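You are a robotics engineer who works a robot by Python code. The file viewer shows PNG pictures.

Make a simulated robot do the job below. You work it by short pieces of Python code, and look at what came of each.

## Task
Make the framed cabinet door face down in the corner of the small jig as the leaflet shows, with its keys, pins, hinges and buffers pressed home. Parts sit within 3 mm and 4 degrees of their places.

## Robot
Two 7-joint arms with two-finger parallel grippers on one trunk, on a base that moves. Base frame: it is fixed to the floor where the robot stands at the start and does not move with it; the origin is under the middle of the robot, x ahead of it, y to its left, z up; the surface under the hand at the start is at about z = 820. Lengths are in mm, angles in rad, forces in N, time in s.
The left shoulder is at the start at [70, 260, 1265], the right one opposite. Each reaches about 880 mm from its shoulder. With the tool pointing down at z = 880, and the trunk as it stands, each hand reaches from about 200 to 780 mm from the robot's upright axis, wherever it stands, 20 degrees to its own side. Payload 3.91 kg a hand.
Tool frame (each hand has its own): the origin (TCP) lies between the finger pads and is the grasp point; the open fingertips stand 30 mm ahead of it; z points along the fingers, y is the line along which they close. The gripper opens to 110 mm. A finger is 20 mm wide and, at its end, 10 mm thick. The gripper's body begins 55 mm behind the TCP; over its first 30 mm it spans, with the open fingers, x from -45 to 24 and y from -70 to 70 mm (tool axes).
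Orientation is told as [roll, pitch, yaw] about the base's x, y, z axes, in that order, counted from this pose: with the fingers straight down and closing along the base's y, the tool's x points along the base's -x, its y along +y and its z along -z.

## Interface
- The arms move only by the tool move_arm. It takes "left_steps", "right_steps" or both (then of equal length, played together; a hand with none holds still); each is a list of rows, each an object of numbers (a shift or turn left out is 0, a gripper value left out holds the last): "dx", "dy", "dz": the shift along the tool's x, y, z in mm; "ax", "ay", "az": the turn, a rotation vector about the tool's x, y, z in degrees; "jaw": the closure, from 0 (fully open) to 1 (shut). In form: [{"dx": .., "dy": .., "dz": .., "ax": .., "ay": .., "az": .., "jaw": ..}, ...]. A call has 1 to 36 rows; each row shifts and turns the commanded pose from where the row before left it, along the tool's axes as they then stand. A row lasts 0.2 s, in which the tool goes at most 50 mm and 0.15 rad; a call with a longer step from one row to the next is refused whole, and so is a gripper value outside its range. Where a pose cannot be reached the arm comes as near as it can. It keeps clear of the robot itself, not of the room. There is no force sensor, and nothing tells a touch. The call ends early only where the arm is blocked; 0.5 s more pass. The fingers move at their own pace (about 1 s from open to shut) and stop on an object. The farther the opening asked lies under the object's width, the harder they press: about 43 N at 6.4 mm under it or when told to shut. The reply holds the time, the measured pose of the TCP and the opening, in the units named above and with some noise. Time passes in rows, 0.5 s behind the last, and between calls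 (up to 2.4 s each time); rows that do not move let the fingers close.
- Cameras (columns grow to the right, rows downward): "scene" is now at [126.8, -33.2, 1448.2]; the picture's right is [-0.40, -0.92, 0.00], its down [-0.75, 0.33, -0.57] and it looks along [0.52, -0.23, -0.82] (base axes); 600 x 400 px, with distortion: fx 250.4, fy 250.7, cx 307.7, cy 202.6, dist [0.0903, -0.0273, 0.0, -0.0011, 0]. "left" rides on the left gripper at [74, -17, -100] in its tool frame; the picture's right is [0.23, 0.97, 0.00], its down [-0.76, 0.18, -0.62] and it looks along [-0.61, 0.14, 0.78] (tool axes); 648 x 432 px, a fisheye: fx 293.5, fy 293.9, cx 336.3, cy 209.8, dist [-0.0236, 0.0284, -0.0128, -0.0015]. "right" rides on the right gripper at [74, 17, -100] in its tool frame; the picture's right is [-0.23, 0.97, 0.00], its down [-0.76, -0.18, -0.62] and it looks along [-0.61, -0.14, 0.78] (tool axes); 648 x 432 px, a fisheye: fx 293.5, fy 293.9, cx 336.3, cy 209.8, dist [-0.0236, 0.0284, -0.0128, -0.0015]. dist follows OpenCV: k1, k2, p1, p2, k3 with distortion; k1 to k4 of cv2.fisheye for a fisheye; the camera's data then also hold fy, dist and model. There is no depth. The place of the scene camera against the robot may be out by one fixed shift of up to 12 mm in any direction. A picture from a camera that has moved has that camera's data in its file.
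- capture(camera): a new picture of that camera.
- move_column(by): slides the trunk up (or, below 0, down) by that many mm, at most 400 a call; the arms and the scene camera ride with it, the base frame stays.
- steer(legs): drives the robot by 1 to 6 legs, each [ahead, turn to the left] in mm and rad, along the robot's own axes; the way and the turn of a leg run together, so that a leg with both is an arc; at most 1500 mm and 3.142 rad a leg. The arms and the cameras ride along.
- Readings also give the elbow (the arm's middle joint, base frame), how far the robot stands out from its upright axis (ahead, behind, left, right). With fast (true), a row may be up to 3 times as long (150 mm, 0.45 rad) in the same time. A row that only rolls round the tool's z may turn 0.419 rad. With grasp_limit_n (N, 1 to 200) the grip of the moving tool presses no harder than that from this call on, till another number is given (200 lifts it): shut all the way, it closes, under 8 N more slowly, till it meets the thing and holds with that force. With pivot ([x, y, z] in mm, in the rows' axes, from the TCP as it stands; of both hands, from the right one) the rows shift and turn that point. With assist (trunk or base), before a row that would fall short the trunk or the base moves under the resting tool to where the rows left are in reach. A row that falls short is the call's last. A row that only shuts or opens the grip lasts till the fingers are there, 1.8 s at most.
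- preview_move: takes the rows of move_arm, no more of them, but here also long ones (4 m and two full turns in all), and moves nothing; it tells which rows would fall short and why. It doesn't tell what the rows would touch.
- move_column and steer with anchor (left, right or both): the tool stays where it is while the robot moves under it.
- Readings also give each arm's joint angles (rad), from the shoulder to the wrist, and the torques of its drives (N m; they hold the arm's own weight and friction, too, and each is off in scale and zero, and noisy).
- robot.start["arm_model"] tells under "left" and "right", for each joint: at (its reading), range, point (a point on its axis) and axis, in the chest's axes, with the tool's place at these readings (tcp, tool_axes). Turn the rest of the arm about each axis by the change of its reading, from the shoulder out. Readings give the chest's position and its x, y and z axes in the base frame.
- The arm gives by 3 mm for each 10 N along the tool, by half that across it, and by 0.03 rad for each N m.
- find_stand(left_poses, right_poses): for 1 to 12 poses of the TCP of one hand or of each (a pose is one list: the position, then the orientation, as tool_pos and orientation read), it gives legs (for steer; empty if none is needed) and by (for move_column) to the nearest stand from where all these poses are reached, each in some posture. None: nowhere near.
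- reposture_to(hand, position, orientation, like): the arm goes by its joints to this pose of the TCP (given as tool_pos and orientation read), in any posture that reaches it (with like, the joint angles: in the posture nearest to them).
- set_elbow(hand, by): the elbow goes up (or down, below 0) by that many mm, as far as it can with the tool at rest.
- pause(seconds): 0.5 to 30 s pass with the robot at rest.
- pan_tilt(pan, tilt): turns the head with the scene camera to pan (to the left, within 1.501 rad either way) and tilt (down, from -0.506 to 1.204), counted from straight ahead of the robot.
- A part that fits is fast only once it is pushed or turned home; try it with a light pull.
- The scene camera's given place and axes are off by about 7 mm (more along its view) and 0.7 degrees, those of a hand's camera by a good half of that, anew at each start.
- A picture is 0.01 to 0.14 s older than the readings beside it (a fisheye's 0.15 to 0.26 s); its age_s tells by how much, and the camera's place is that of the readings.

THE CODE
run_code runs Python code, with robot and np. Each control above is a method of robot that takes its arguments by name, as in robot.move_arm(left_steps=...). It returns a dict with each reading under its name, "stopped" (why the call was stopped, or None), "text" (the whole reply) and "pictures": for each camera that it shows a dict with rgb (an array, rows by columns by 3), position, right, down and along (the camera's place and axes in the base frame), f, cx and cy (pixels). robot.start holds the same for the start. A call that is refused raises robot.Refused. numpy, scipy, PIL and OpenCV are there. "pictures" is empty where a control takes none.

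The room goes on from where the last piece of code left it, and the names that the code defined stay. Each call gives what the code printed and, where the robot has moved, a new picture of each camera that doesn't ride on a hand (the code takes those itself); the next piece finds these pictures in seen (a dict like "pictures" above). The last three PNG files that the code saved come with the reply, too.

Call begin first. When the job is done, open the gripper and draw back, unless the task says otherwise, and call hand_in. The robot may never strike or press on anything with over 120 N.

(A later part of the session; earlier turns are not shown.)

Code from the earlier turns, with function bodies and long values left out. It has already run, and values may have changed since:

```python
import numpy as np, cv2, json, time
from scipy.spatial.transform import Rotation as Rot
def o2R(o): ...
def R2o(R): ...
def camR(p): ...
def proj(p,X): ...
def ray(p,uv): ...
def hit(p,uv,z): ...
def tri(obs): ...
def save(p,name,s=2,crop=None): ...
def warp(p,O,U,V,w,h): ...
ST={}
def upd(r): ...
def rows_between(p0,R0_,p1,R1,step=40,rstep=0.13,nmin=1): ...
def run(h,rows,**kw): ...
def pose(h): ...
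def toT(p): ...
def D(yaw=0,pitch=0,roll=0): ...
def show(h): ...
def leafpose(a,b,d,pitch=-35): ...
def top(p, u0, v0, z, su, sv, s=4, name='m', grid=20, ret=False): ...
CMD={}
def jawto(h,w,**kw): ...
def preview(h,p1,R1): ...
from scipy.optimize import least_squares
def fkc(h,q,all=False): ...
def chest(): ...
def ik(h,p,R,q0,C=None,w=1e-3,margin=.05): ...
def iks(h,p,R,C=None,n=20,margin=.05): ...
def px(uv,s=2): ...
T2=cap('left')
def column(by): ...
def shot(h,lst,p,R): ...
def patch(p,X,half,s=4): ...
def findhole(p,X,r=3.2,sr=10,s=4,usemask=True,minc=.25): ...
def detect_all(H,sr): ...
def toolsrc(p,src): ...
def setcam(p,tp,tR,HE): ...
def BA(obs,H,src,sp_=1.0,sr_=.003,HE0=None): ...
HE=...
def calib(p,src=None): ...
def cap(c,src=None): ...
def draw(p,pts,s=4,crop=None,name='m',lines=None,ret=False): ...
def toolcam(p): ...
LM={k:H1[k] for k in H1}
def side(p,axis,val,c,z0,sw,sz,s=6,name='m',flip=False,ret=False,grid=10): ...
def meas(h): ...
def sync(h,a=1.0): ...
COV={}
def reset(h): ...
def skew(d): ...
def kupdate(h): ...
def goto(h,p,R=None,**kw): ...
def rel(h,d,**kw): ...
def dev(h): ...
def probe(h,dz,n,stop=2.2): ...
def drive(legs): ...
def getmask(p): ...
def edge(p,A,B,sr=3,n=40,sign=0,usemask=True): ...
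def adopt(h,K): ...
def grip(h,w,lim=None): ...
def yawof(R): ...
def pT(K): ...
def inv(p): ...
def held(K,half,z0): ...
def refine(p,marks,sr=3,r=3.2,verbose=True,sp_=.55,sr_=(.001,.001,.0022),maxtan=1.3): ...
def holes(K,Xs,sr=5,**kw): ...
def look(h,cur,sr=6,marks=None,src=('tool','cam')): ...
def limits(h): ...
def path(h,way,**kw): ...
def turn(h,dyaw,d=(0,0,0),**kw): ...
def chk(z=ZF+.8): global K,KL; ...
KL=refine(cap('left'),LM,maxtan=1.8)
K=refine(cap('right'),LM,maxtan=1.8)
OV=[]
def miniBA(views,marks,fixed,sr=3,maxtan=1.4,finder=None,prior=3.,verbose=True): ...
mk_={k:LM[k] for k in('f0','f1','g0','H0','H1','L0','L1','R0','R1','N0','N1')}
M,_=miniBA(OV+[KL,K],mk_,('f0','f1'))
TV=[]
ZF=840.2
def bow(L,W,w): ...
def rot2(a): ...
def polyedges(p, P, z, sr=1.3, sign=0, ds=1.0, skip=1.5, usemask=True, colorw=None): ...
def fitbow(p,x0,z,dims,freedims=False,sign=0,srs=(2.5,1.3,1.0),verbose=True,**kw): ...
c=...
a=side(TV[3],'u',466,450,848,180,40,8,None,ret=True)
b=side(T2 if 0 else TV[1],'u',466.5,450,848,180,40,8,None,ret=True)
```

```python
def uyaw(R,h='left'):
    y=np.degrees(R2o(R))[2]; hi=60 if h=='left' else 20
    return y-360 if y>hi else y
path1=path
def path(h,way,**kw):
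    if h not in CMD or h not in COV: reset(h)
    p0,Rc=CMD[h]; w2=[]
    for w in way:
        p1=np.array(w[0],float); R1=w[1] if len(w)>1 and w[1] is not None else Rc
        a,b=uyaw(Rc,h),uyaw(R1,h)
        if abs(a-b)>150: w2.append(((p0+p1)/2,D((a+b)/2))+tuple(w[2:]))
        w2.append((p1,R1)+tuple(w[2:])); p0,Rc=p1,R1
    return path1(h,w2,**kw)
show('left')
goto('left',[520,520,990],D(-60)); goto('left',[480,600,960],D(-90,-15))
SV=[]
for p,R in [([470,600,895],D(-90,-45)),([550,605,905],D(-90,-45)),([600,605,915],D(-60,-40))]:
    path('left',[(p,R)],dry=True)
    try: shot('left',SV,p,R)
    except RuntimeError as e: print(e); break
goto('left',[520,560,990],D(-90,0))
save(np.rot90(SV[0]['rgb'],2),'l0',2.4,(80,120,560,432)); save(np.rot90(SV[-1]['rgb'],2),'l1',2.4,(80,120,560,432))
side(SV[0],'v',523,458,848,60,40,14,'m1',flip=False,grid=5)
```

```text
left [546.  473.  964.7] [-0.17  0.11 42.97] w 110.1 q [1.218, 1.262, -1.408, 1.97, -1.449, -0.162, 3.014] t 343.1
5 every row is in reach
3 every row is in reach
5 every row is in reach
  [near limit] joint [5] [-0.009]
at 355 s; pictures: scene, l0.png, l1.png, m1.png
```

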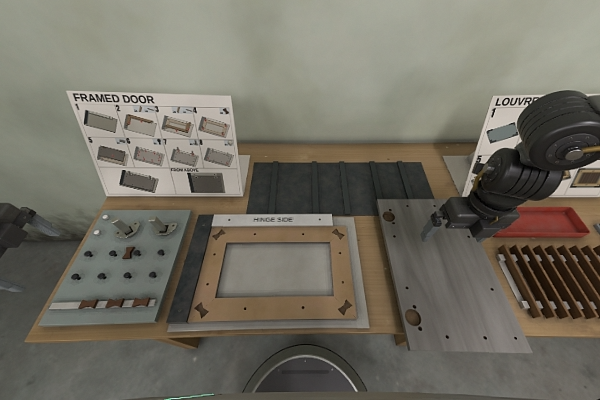

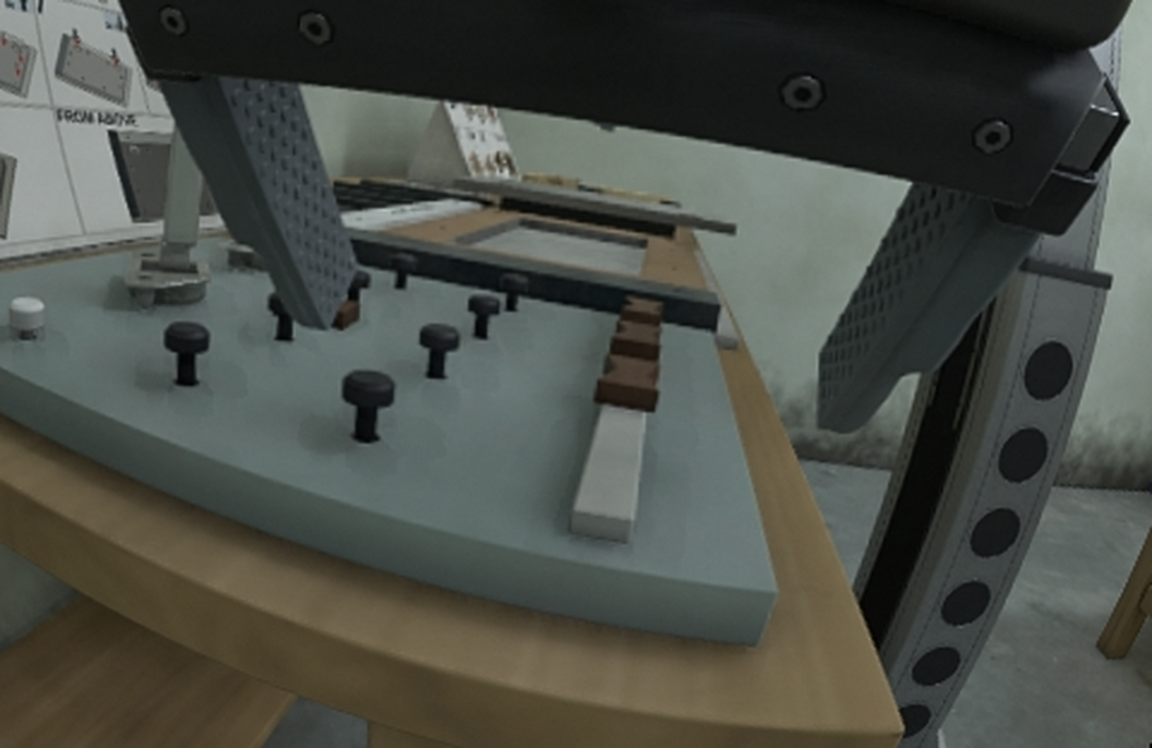

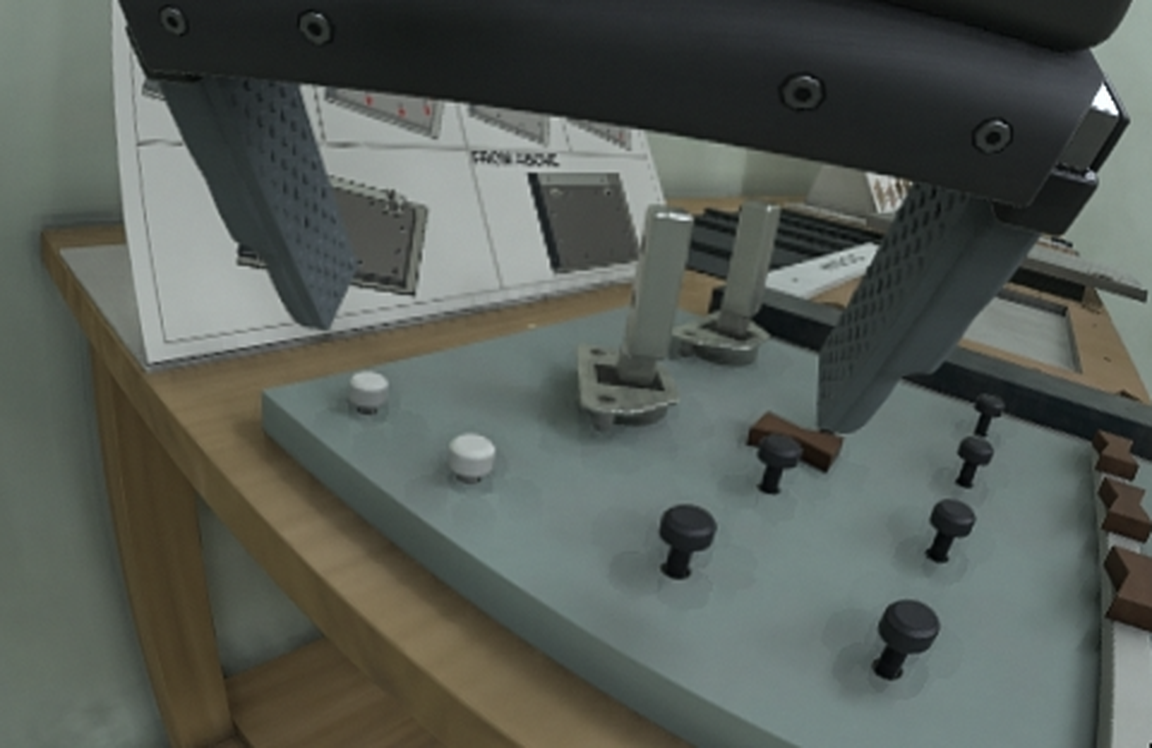

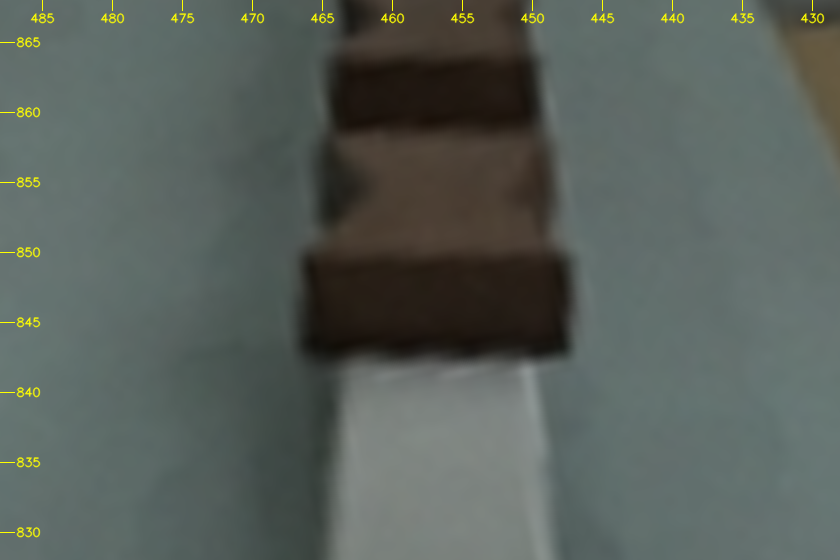

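```python
KD=[30.7,19.7,10.0]; KW=np.array([2,-1,-.5]); ZK=850.0
goto('left',[456.7,400,940],D(-90),jaw=30); goto('left',[456.7,390,895],D(-90),tail=2); show('left')
K=cap('left'); pT(K)
x=fitbow(K,[456.7,390,90],ZK,KD,False,-1,colorw=KW); x2=fitbow(K,[456.7,448,90],ZK,KD,True,-1,colorw=KW)
def bowline(x,z): 
    P=bow(*x[3:])@rot2(x[2]).T+x[:2]; P=np.r_[P,P[:1]]; return np.c_[P,np.full(7,z)]
draw(K,[],5,(220,20,460,230),'m1',[bowline(x,ZK),bowline(x2,ZK)])
```

```text
left [457.7 389.8 895.6] [  0.11   0.   -90.07] w 29.8 q [1.154, 1.187, -1.703, 2.283, -1.26, -0.454, 1.035] t 357.1
T [458.02 390.27 895.42] [  0.1  -0.  -90. ]
bow [456.1  391.5   88.85  30.77  19.77  10.07] med 0.11 n [14 14 17 14 14 17]
bow [456.37 448.91  89.76  30.68  19.39  11.06] med 0.08 n [13 13 17 13 13 17]
at 357 s; pictures: scene, m1.png
```

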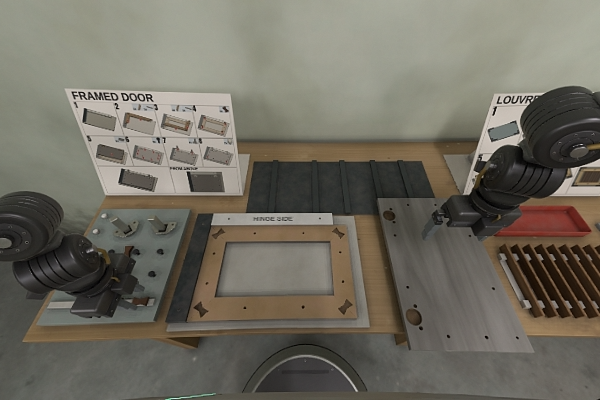

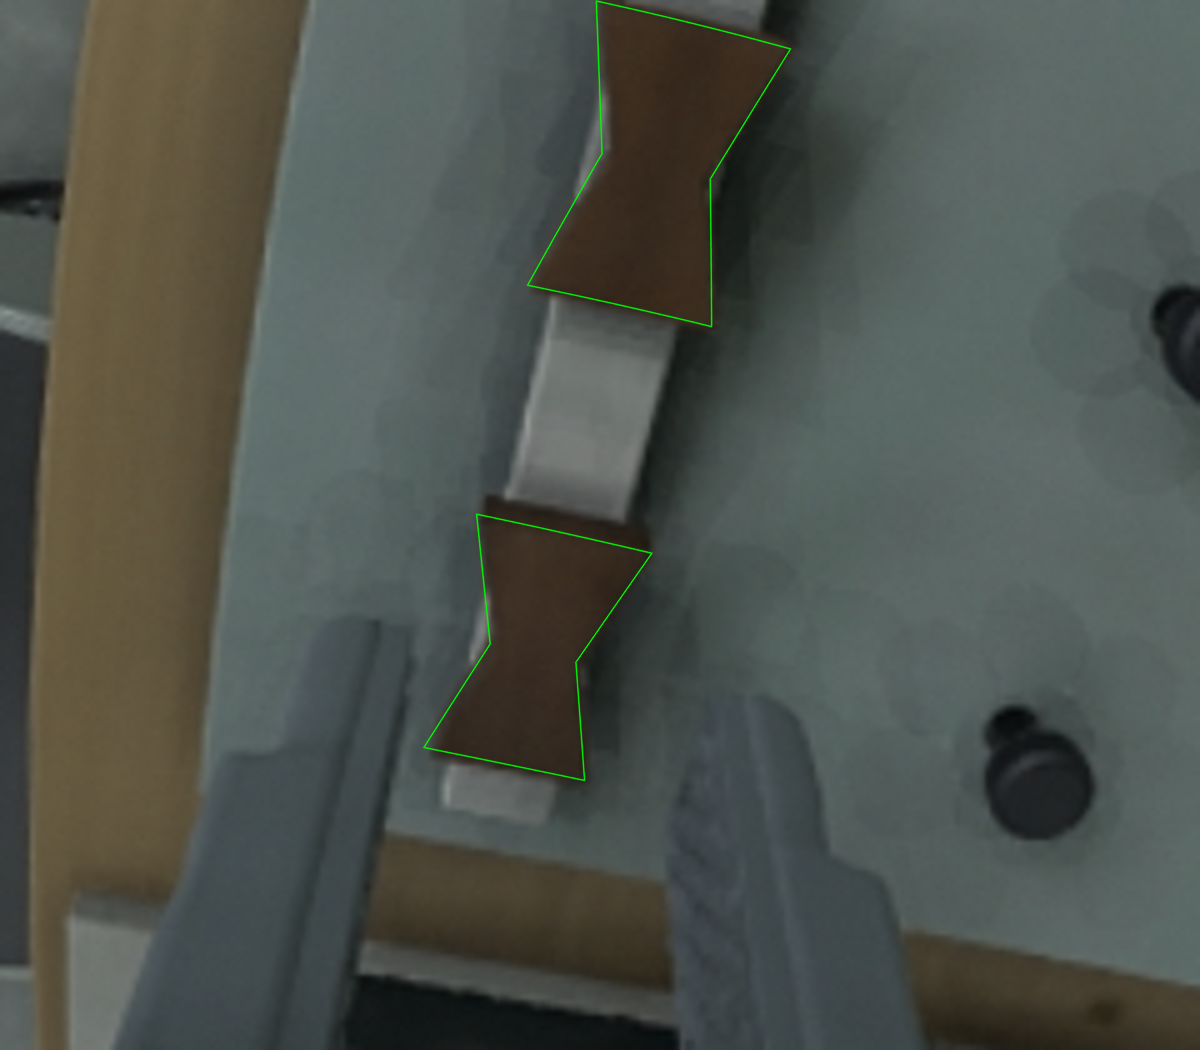

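```python
def polyedges(p,P,z,sr=1.3,sign=0,ds=1.0,skip=1.5,usemask=True,colorw=None,zb=None,only=None):
    s=np.arange(-sr,sr+.01,.1); out=[]
    area=np.sum(P[:,0]*np.roll(P[:,1],-1)-P[:,1]*np.roll(P[:,0],-1)); img=p['rgb'].astype(np.float32); mask=p.get('mask',getmask(p)) if usemask else None
    for i in range(len(P)):
        if only is not None and i not in only: continue
        A,B=P[i],P[(i+1)%len(P)]; L=np.linalg.norm(B-A); d=(B-A)/L; n=np.array([d[1],-d[0]])*np.sign(area)
        zz=zb if (zb is not None and (p['position'][:2]-A)@n>0) else z
        for t in (np.arange(skip,L-skip+.01,ds) if L>2*skip else [L/2]):
            c=A+d*t; X=c+s[None,:,None]*n+np.array([-.4,0,.4])[:,None,None]*d
            uv=proj(p,np.concatenate([X,np.full(X.shape[:2]+(1,),zz)],-1)).astype(np.float32)
            if usemask and cv2.remap(mask,uv[...,0],uv[...,1],cv2.INTER_NEAREST,borderValue=1).max(): continue
            im=cv2.remap(img,uv[...,0],uv[...,1],cv2.INTER_CUBIC).mean(0); im=cv2.GaussianBlur(im,(1,0),sigmaX=.01,sigmaY=1.5)
            gr=np.gradient(im,axis=0)
            g=np.linalg.norm(gr,axis=1) if sign==0 else np.maximum(sign*gr@(np.ones(3) if colorw is None else colorw),0)
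            j=np.argmax(g); w=np.maximum(g-.55*g[j],0); w[np.abs(s-s[j])>1]=0
            if w.sum()>0 and 0<j<len(s)-1: out.append((*c,*n,(w*s).sum()/w.sum(),g[j],i))
    return np.array(out)
x=fitbow(K,[456.7,390.5,90],ZK,KD,True,1,zb=ZK-7.7); x2=fitbow(K,[456.7,448,90],ZK,KD,True,1,zb=ZK-7.7)
draw(K,[],5,(220,20,460,230),'m1',[bowline(x,ZK),bowline(x2,ZK),bowline(x,ZK-7.7)])
for p in TV: fitbow(p,[456.7,448,90],ZK,KD,True,1,zb=ZK-7.7) if p is not TV[1] else 0
```

```text
bow [456.63 390.79  89.81  31.47  19.45   9.57] med 0.07 n [14 14 17 13 11 17]
bow [458.11 448.89  90.7   31.83  21.58  12.69] med 0.06 n [14 14 16 14 14 17]
bow [456.54 447.43  89.77  32.16  18.96  10.21] med 0.08 n [14 14 16 14 14 16]
bow [474.77 449.84  88.52  30.9  -21.5  -29.68] med 0.1 n [14 14 18 14 14 19]
bow [456.61 449.53  89.6   32.02  19.31   9.84] med 0.06 n [14 14 17 14 14 17]
at 357 s; pictures: m1.png
```

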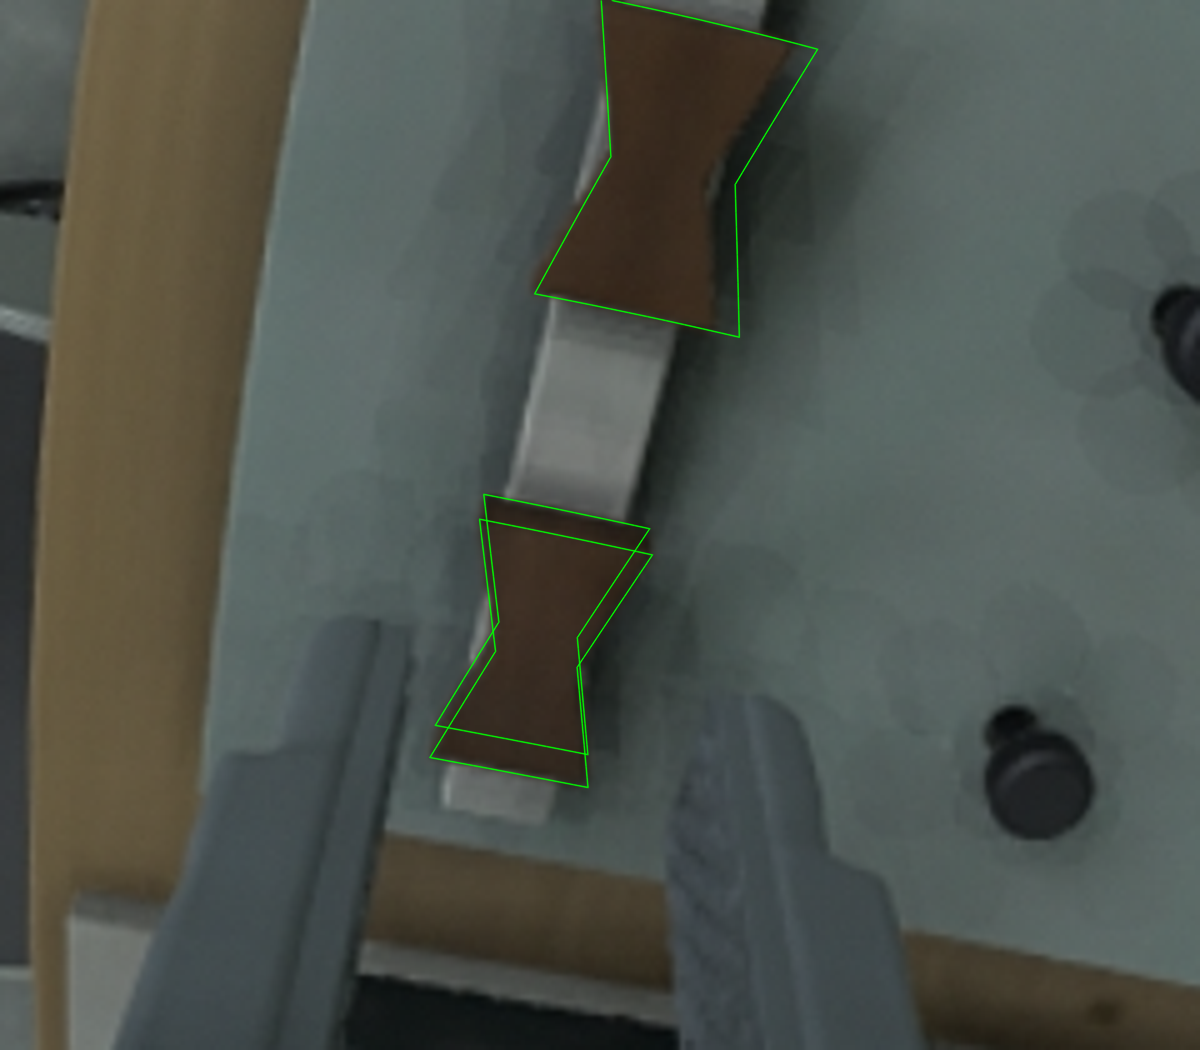

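```python
KD=[31.7,19.5,9.7]; KW=np.array([-.5,1,.6]); KT=7.7
x=fitbow(K,x[:3],ZK,KD,False,1,zb=ZK-KT,colorw=KW,srs=(1.5,1))
adopt('left',K)
goto('left',[x[0],x[1],880],D(x[2]-180),step=8,free=False,tail=2)
K=cap('left'); x=fitbow(K,x[:3],ZK,KD,False,1,zb=ZK-KT,colorw=KW,srs=(1.5,1)); pT(K); adopt('left',K)
goto('left',[x[0],x[1],875.6],D(x[2]-180),step=3,free=False,tail=2)
K=cap('left'); x=fitbow(K,x[:3],ZK,KD,False,1,zb=ZK-KT,colorw=KW,srs=(1.5,1)); pT(K)
grip('left',0,20); K=cap('left'); pT(K); zt=K['T'][0][2]-ZK
rel('left',[0,0,30],step=8,free=False)
goto('left',[540,120,900],D(-180),tail=2)
K=cap('left'); tc=toolcam(K); print(zt)
xh=fitbow(tc,[0,0,0],zt,KD,False,1,zb=zt+KT,usemask=True)
draw(tc,[],8,(270,100,400,210),'m1',[bowline(xh,zt),bowline(xh,zt+KT)]); save(K,'m2',8,(270,100,400,210))
```

```text
bow [456.61 390.77  89.8   31.54  19.34   9.54] med 0.08 n [14 14 17 14 13 17]
bow [456.98 389.97  89.87  31.7   19.5    9.7 ] med 0.07 n [14 14 17 14 14 17]
T [456.31 391.89 880.21] [  0.06   0.01 -90.  ]
OFF [-3.5 -0.1 -1. ] 0.4
bow [457.13 390.7   90.13  31.66  19.46   9.66] med 0.09 n [14 14 17 14 14 17]
T [456.11 389.81 874.97] [  0.08  -0.01 -90.31]
left width 16.1
T [456.62 389.82 876.02] [  0.07   0.   -90.31]
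OFF [-3.2 -1.   1.5] 0.2
26.020200020554512
bow [  0.63 -10.84  -0.7   31.73  19.53   9.73] med 0.13 n [11 10  2  0  1  9]
at 365 s; pictures: scene, m1.png, m2.png
```

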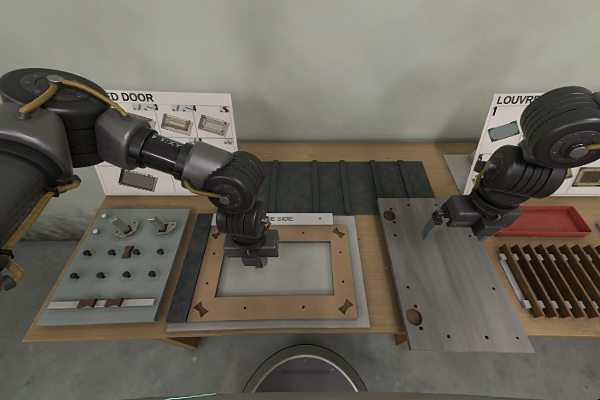

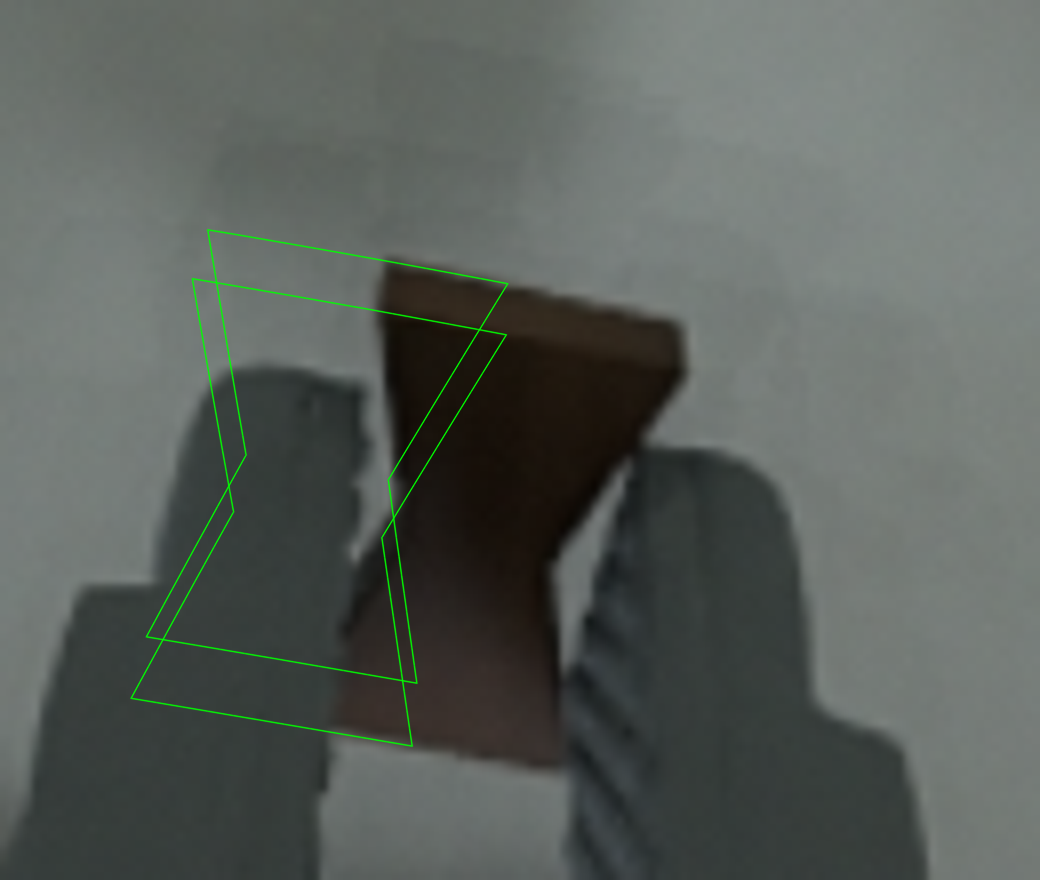

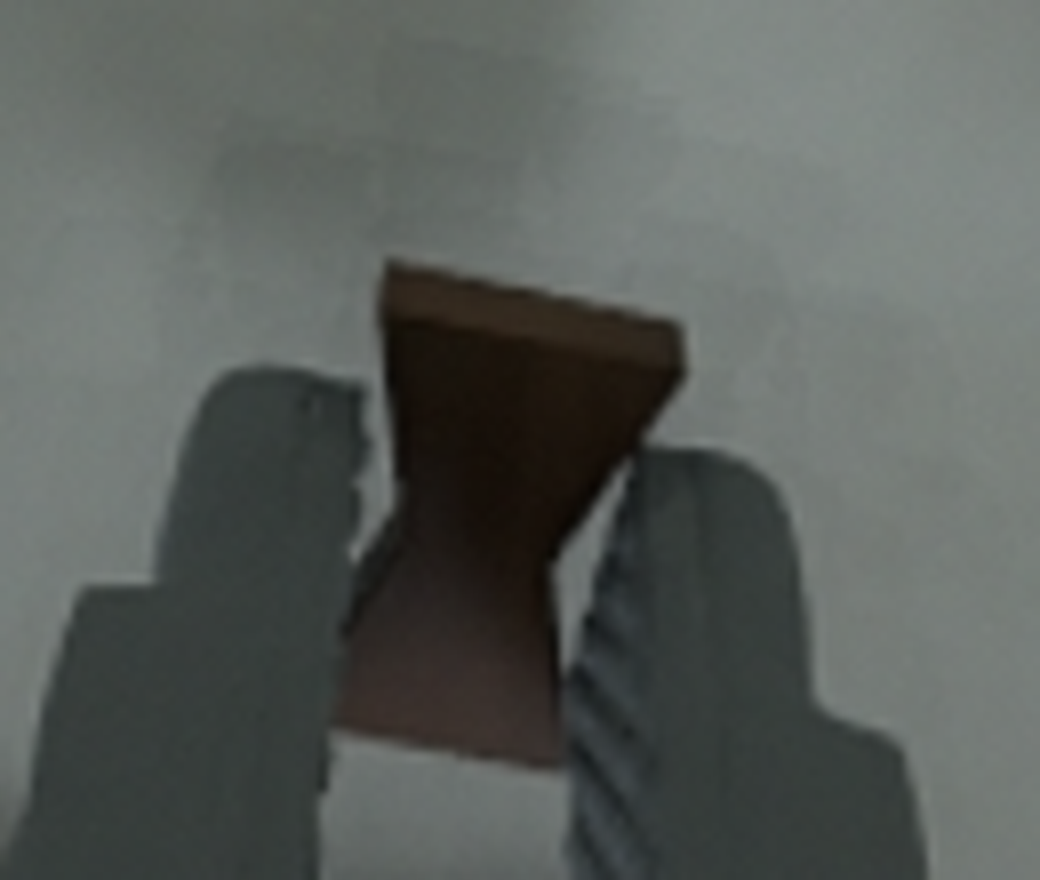

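```python
def heldkey(K,zt,x0=(0,0,0),name='m1'):
    tc=toolcam(K)
    xh=fitbow(tc,x0,zt,KD,False,1,zb=zt+KT,usemask=False,srs=(1.3,1.,.9))
    if name: draw(tc,[],8,(270,100,400,210) if K['hand']=='left' else (270,100,400,210),name,[bowline(xh,zt),bowline(xh,zt+KT)])
    return xh
xh=heldkey(K,26.0,(.6,0,0)); heldkey(K,25.5,(.6,0,0),None)
```

```text
bow [ 0.66  0.31  0.38 31.72 19.52  9.72] med 0.06 n [14 14 17 14 14 17]
bow [ 0.94  0.26  0.37 31.64 19.44  9.64] med 0.07 n [14 13 17 14 14 17]
at 365 s; pictures: m1.png
```

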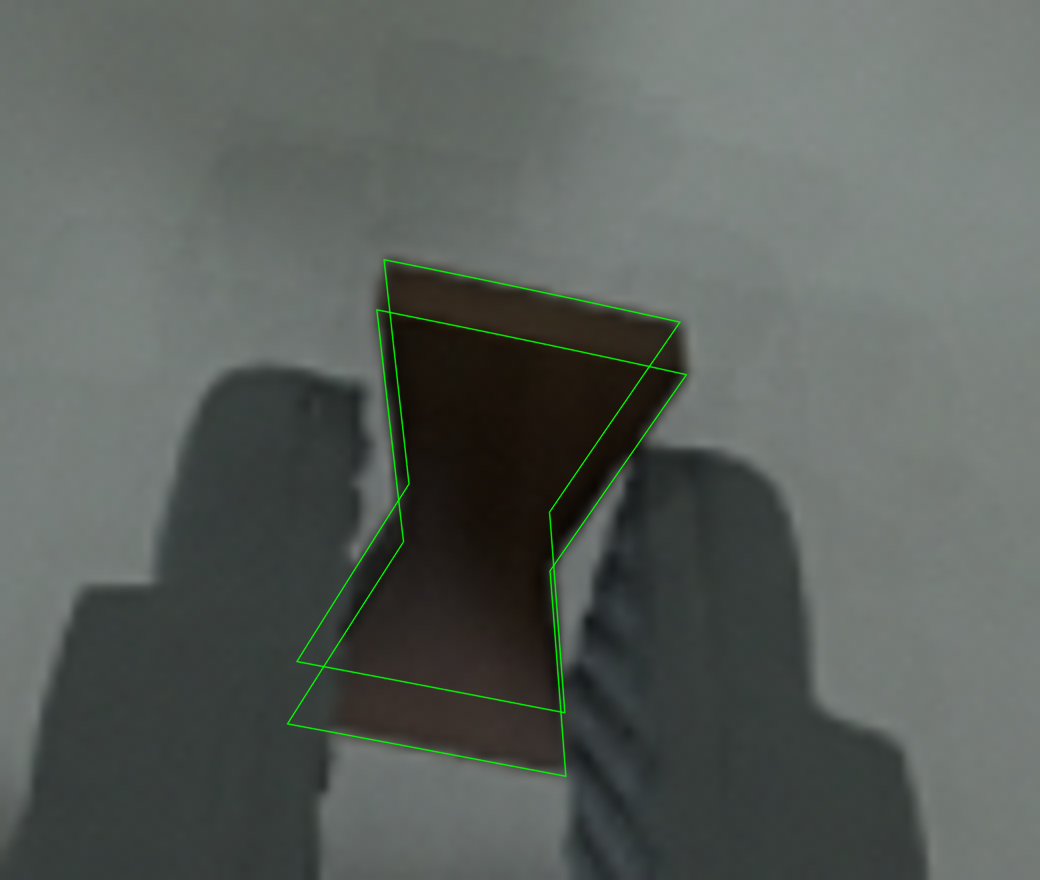

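```python
FR={k:LM[k] for k in('f0','f1','g0','H0','H1','L0','L1','R0','R1','N0','N1')}
SD=[32.4,20.7,10.6]
def toolfor(c,ang,xh,zt_,z):
    # tool pose such that the held part (x,y,angle in tool frame) lies at c with world angle ang; ang = world direction of the part's +x
    yaw=ang-180+xh[2]; R=D(yaw); p=np.array([c[0],c[1],0])-R@np.array([xh[0],xh[1],0]); p[2]=z; return p,R
def partworld(K,xh,zb):
    tp,tR=K['T']; c=tp+tR@np.array([xh[0],xh[1],zb]); d=tR@np.array([np.cos(np.radians(xh[2])),np.sin(np.radians(xh[2])),0]); return c,np.degrees(np.arctan2(d[1],d[0]))
slot=np.array([638.5,250.8,-45.])
p,R=toolfor(slot[:2]-25*np.array([np.cos(np.radians(slot[2])),np.sin(np.radians(slot[2]))]),slot[2],xh,26,895)
goto('left',p,R,tail=2); show('left')
K=refine(cap('left'),FR,maxtan=1.8); pT(K)
xs=fitbow(K,slot,ZF,SD,True,1,srs=(1.5,1,.8))
draw(K,[],7,(270,30,430,190),'m1',[bowline(xs,ZF)]); save(K,'l')
```

```text
left [620.4 266.8 894.2] [  0.17   0.   135.39] w 16.1 q [1.559, 0.606, -2.119, 1.843, -1.033, -0.15, -1.15] t 366.6
refine ['f0', 'g0', 'H0', 'L1', 'N0'] [ 1.67  0.36 -0.74] [ 0.1  0.2 -0.3] res 0.16
T [622.67 268.15 893.64] [  0.12  -0.03 135.36]
bow [638.74 250.8  -45.22  31.69  20.21  10.82] med 0.07 n [14 14 18 14 14 18]
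at 367 s; pictures: scene, m1.png, l.png
```

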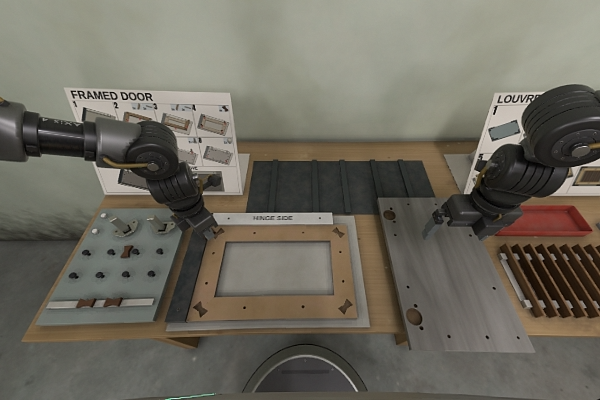

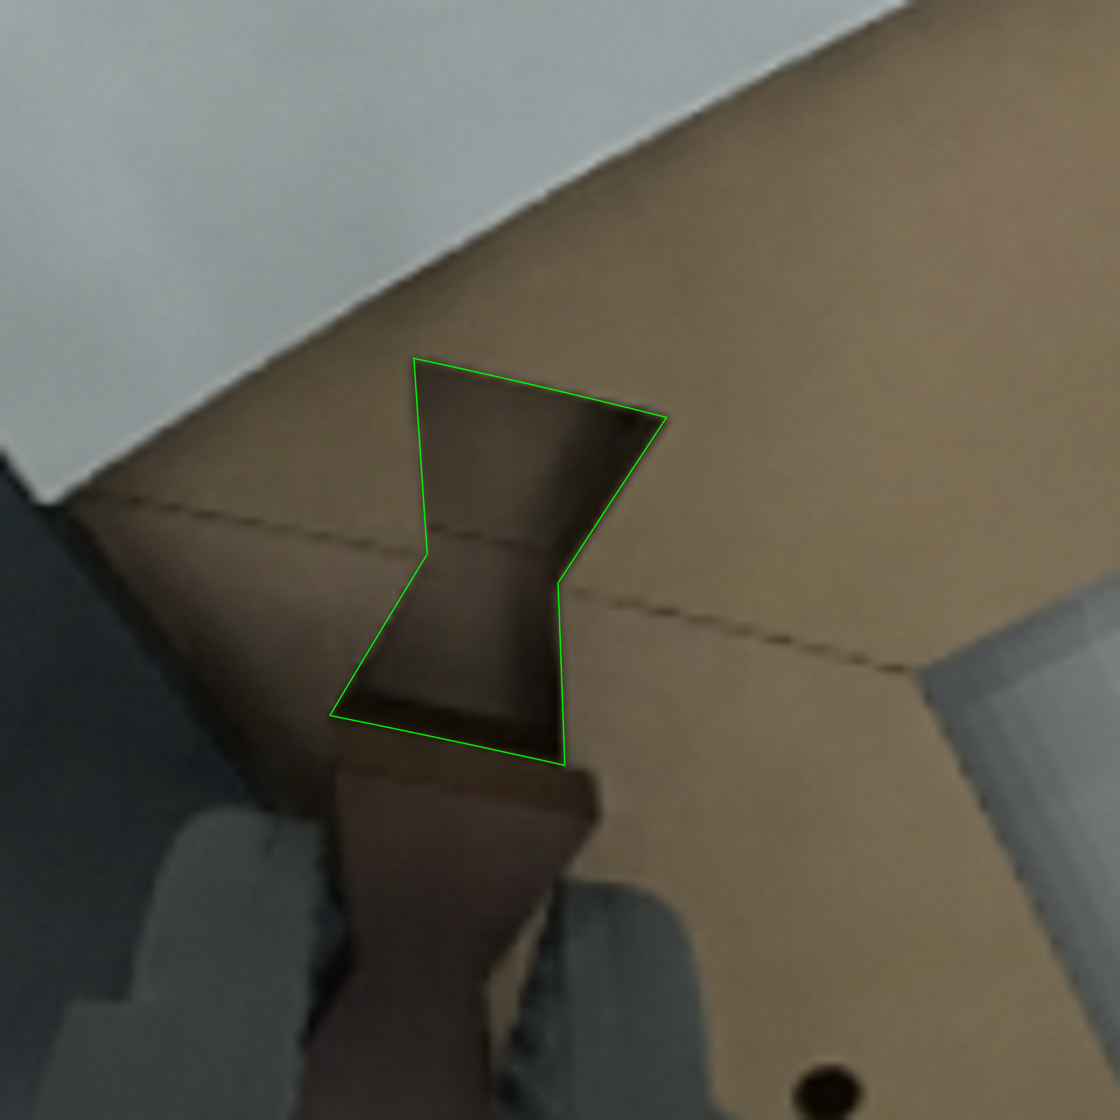

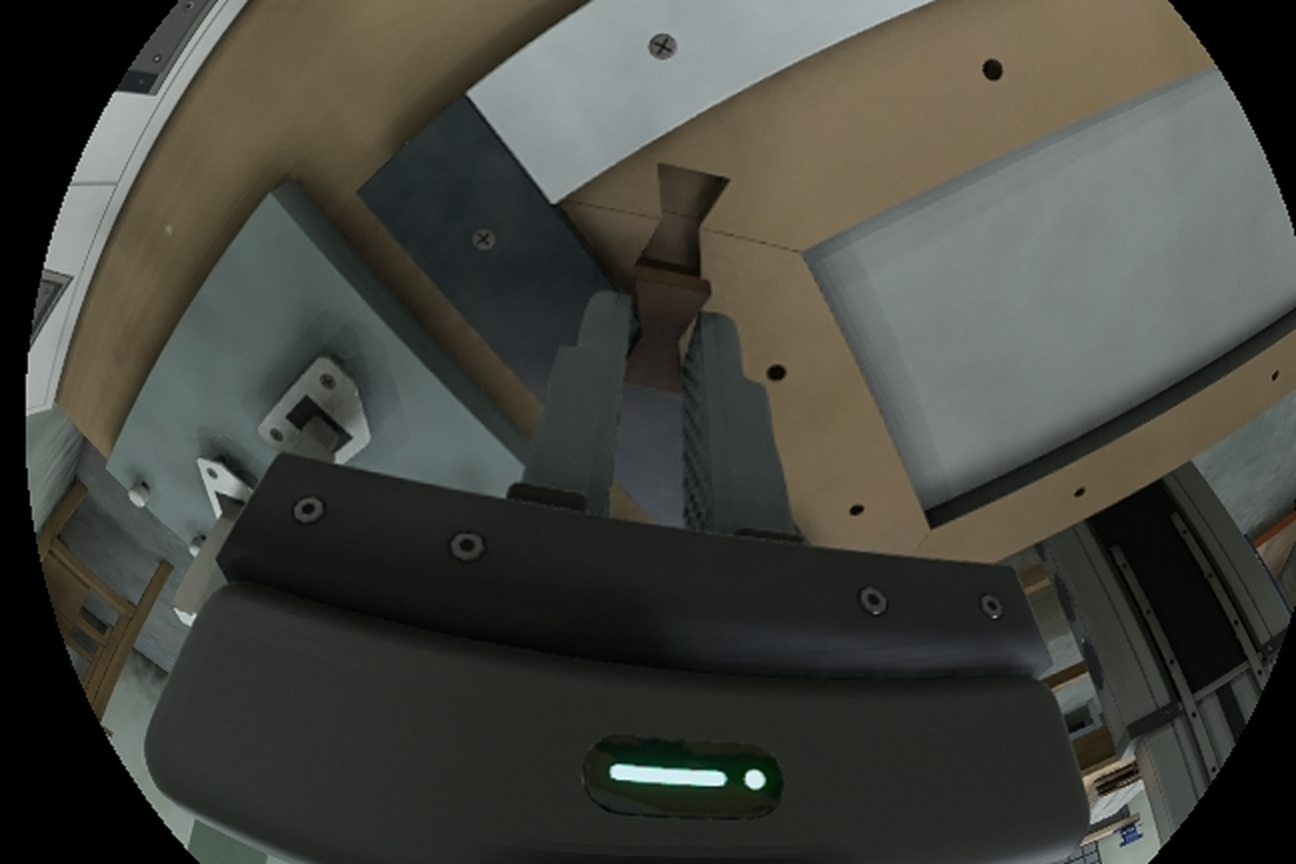

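```python
def wrap(a): return (a+180)%360-180
def align(h,slot,xh,zb,zbot,marks,n=4,tol=.15,atol=.25,maxtan=1.8,gain=1.0,verbose=True,ztol=.5):
    global K
    for i in range(n+1):
        K=refine(cap(h,('tool','cam')),marks,maxtan=maxtan,verbose=False,sp_=1.0,sr_=(.001,.001,.003),sr=4)
        c,a=partworld(K,xh,zb); e=np.array([slot[0],slot[1],zbot])-c; ea=wrap(slot[2]-a) if slot[2] is not None else 0
        if verbose: print(' marks',K.get('nmarks'),'part',c.round(2),round(a,2),'err',e.round(2),round(ea,2))
        if (np.hypot(e[0],e[1])<tol and abs(ea)<atol and abs(e[2])<ztol) or i==n: break
        turn(h,ea*(1 if abs(ea)>.15 else 0),e*gain,tail=2,step=8)
    return e,ea
slot=[638.55,250.9,-45.1]; adopt('left',K)
p,R=toolfor(slot,slot[2],xh,26,892); goto('left',p,R,free=False)
p[2]=880; goto('left',p,R,step=6,free=False,tail=2)
align('left',slot,xh,33.7,ZF+2,FR)
heldkey(K,26,xh[:3],None)
draw(K,[],8,(270,100,400,210),'m1',[bowline(np.r_[slot,SD],ZF)]); save(K,'m2',8,(270,100,400,210))
```

```text
marks 3 part [637.75 251.03 847.33] -44.95 err [ 0.8  -0.13 -5.13] -0.15
 marks 3 part [638.02 250.86 841.87] -44.87 err [0.53 0.04 0.33] -0.23
 marks 3 part [638.38 250.75 842.51] -45.4 err [ 0.17  0.15 -0.31] 0.3
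 marks 3 part [638.57 250.7  842.34] -45.37 err [-0.02  0.2  -0.14] 0.27
 marks 3 part [639.01 251.45 841.99] -44.91 err [-0.46 -0.55  0.21] -0.19
bow [ 0.3   0.26  0.05 34.59 22.39 12.59] med 0.09 n [15 12 20 14 13 20]
at 372 s; pictures: scene, m1.png, m2.png
```

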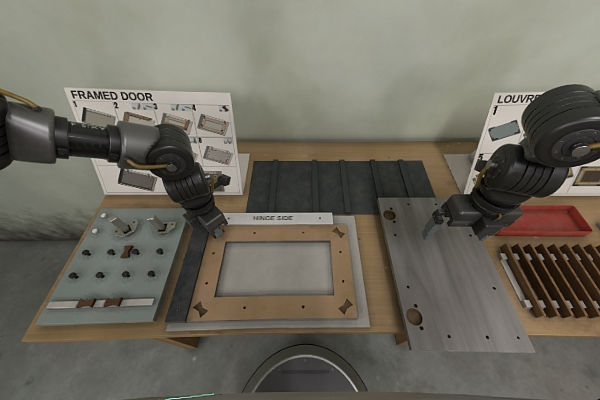

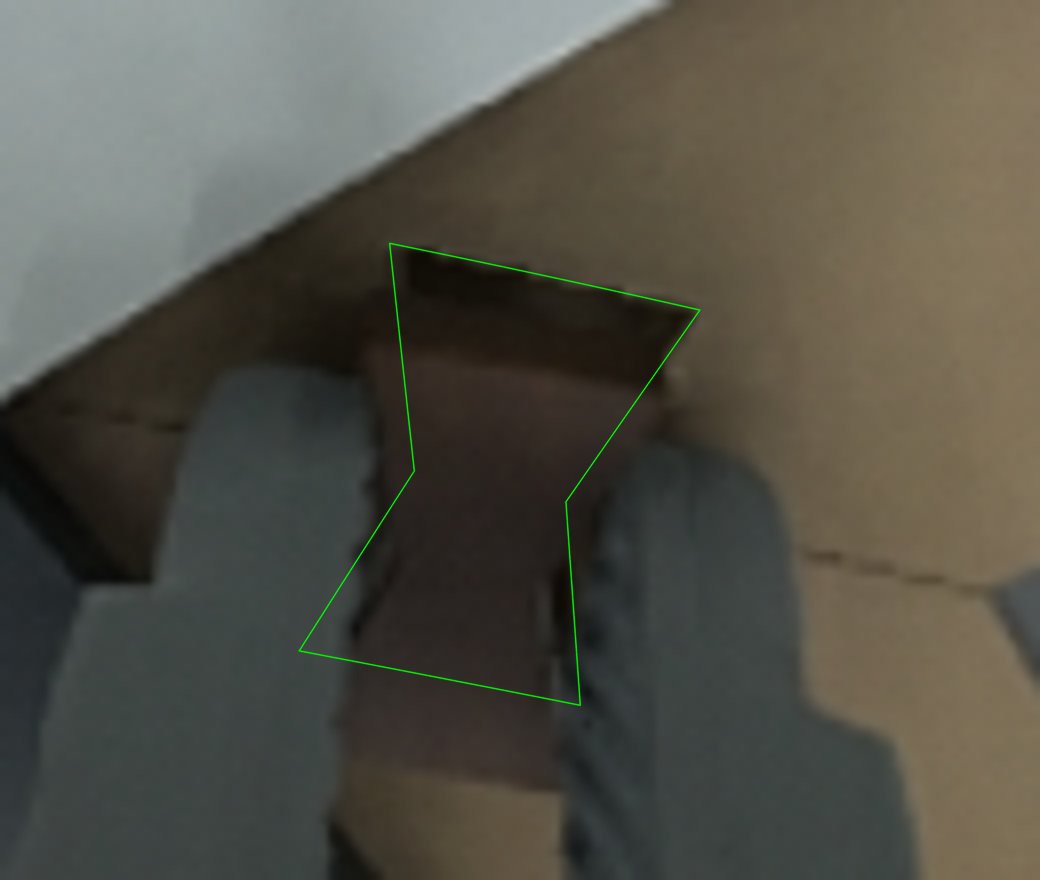

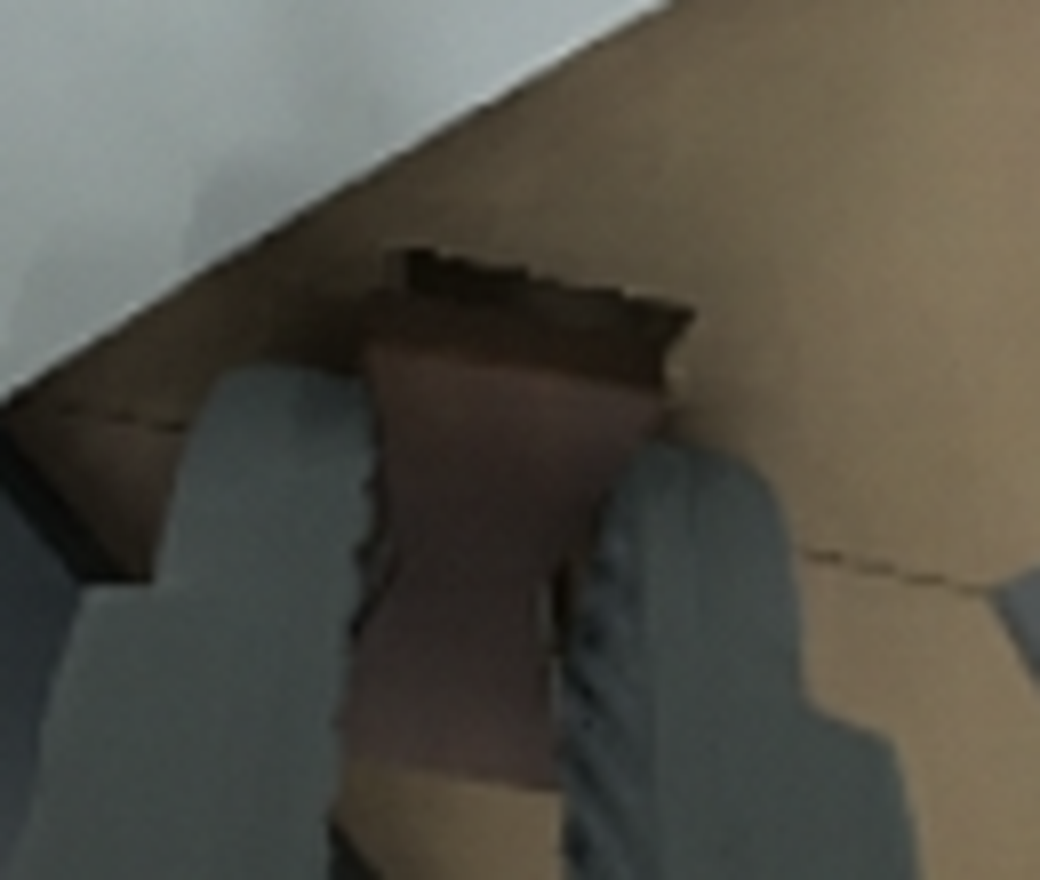

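```python
show('left'); Kbad=K
rel('left',[0,0,20],step=6,free=False,tail=1); Ka=cap('left'); print(ST['left_grip_width'])
goto('left',[560,170,895],tail=2); K=cap('left'); print(ST['left_grip_width'])
xh2=heldkey(K,26,(-1,0,0),'m1')
save(np.hstack([Ka['rgb'][100:210,270:400],K['rgb'][100:210,270:400]]),'m2',6)
```

```text
left [637.7 252.2 876.2] [  0.11   0.   135.5 ] w 15.6 q [1.515, 0.545, -2.11, 1.742, -1.016, -0.136, -1.176] t 371.6
15.6
OFF [-1.5 -1.8  3. ] 0.2
15.6
bow [-1.23  0.22 -0.1  31.71 19.51  9.71] med 0.06 n [14 14 17 14 14 17]
at 374 s; pictures: scene, m1.png, m2.png
```

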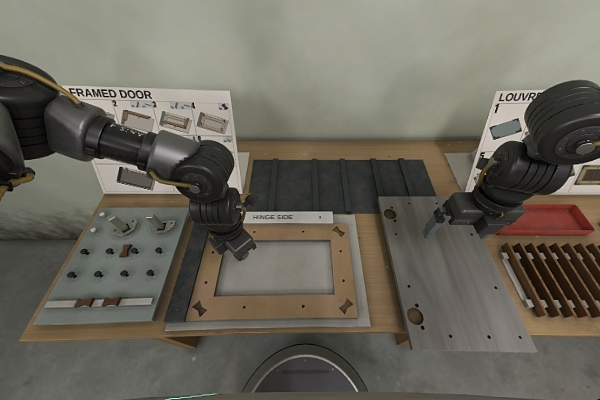

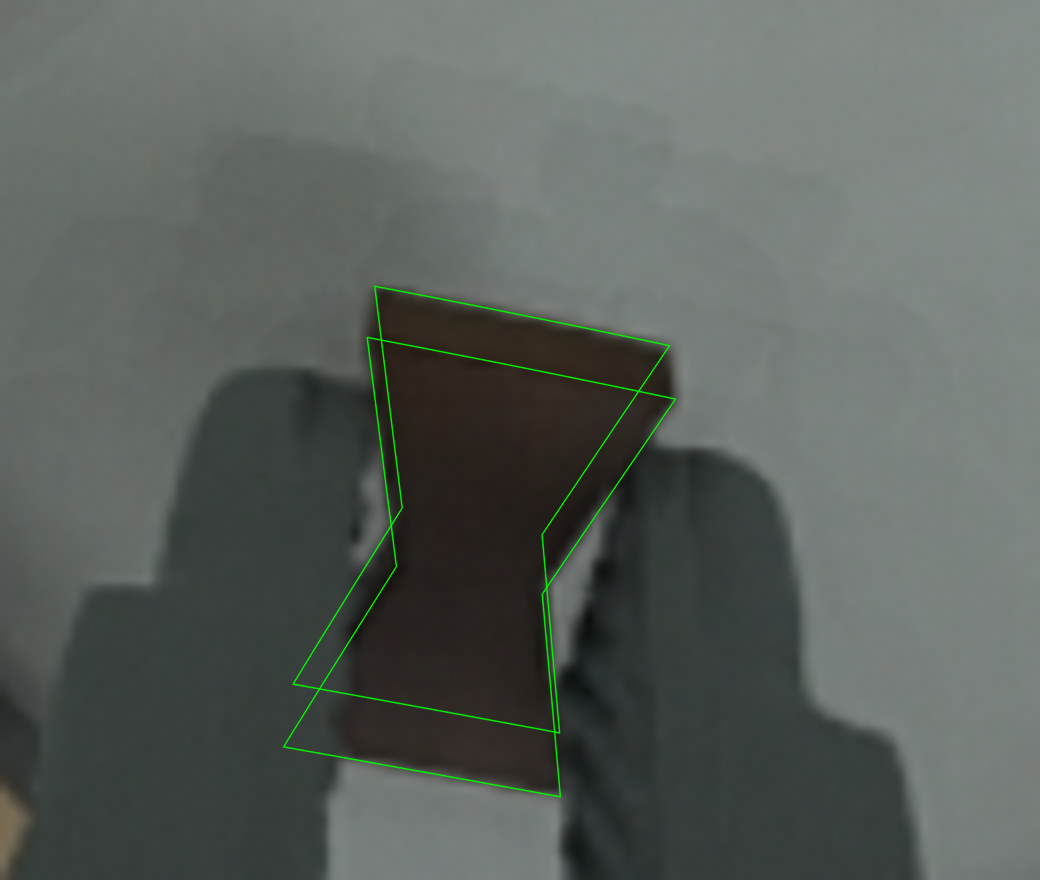

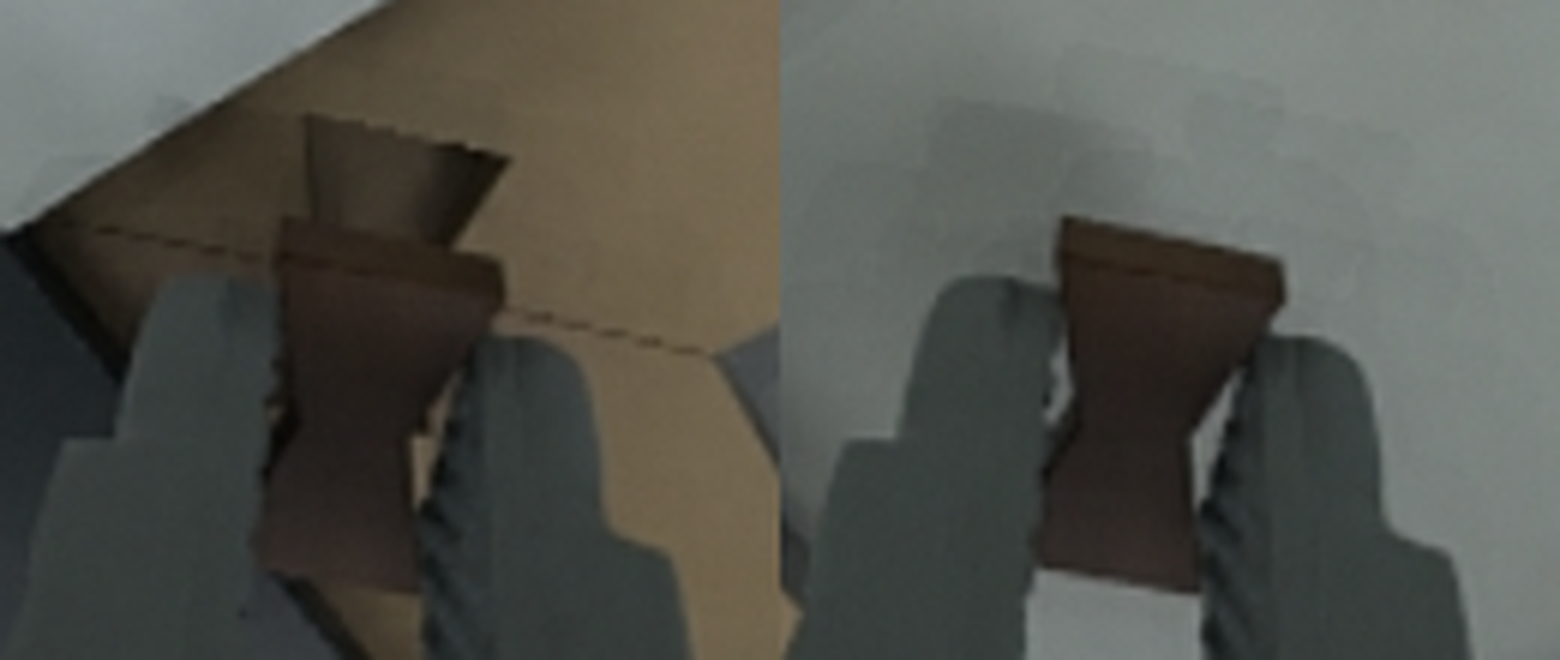

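```python
goto('left',[628,195,885],D(-200)); goto('left',[628,195,877.5],D(-200),step=4,tail=2,free=False)
def touch(h,marks,n=8,dz=.7,maxtan=2.0,stop=2):
    global K
    zs=[];c=0
    for i in range(n):
        K=refine(cap(h,('tool','cam')),marks,maxtan=maxtan,verbose=False,sp_=1.5,sr_=(.001,.001,.003),sr=4); zs.append(K['T'][0][2])
        print(CMD[h][0][2].round(2),K['T'][0].round(2),K.get('nmarks'),ST[h+'_joint torques'][:4],ST[h+'_grip_width'])
        if i>0 and zs[-2]-zs[-1]<.25*dz: c+=1
        else: c=0
        if c>=stop: break
        rel(h,[0,0,-dz],free=False,quiet=True,tail=2)
    return zs[-1]
zc=touch('left',FR,12)
print('zb',zc-ZF)
save(K,'m2',8,(270,100,400,210))
rel('left',[0,0,15],step=4,free=False); goto('left',[560,170,895],tail=2); K=cap('left'); xh2=heldkey(K,zc-ZF-KT,(-1,0,0),'m1')
```

```text
877.5 [628.14 195.63 877.44] 4 [21.24, -0.28, 7.35, 1.6] 15.6
876.8 [627.71 195.6  876.89] 4 [21.08, -0.1, 7.51, 1.05] 15.6
876.1 [627.3  196.26 875.55] 4 [21.84, -0.22, 7.63, 1.72] 15.6
875.4 [627.41 196.2  875.6 ] 4 [21.86, 0.41, 7.31, 1.01] 15.6
874.7 [627.54 196.17 874.43] 4 [21.72, -0.22, 7.78, 1.25] 15.6
874.0 [627.73 196.1  874.28] 4 [21.31, -0.67, 7.67, 1.24] 15.6
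873.3 [627.67 196.03 874.27] 4 [21.47, 0.45, 7.01, 1.59] 15.6
zb 34.06709015244678
bow [-1.42  0.24  0.02 31.75 19.55  9.75] med 0.06 n [14 14 16 14 14 17]
at 383 s; pictures: scene, m2.png, m1.png
```

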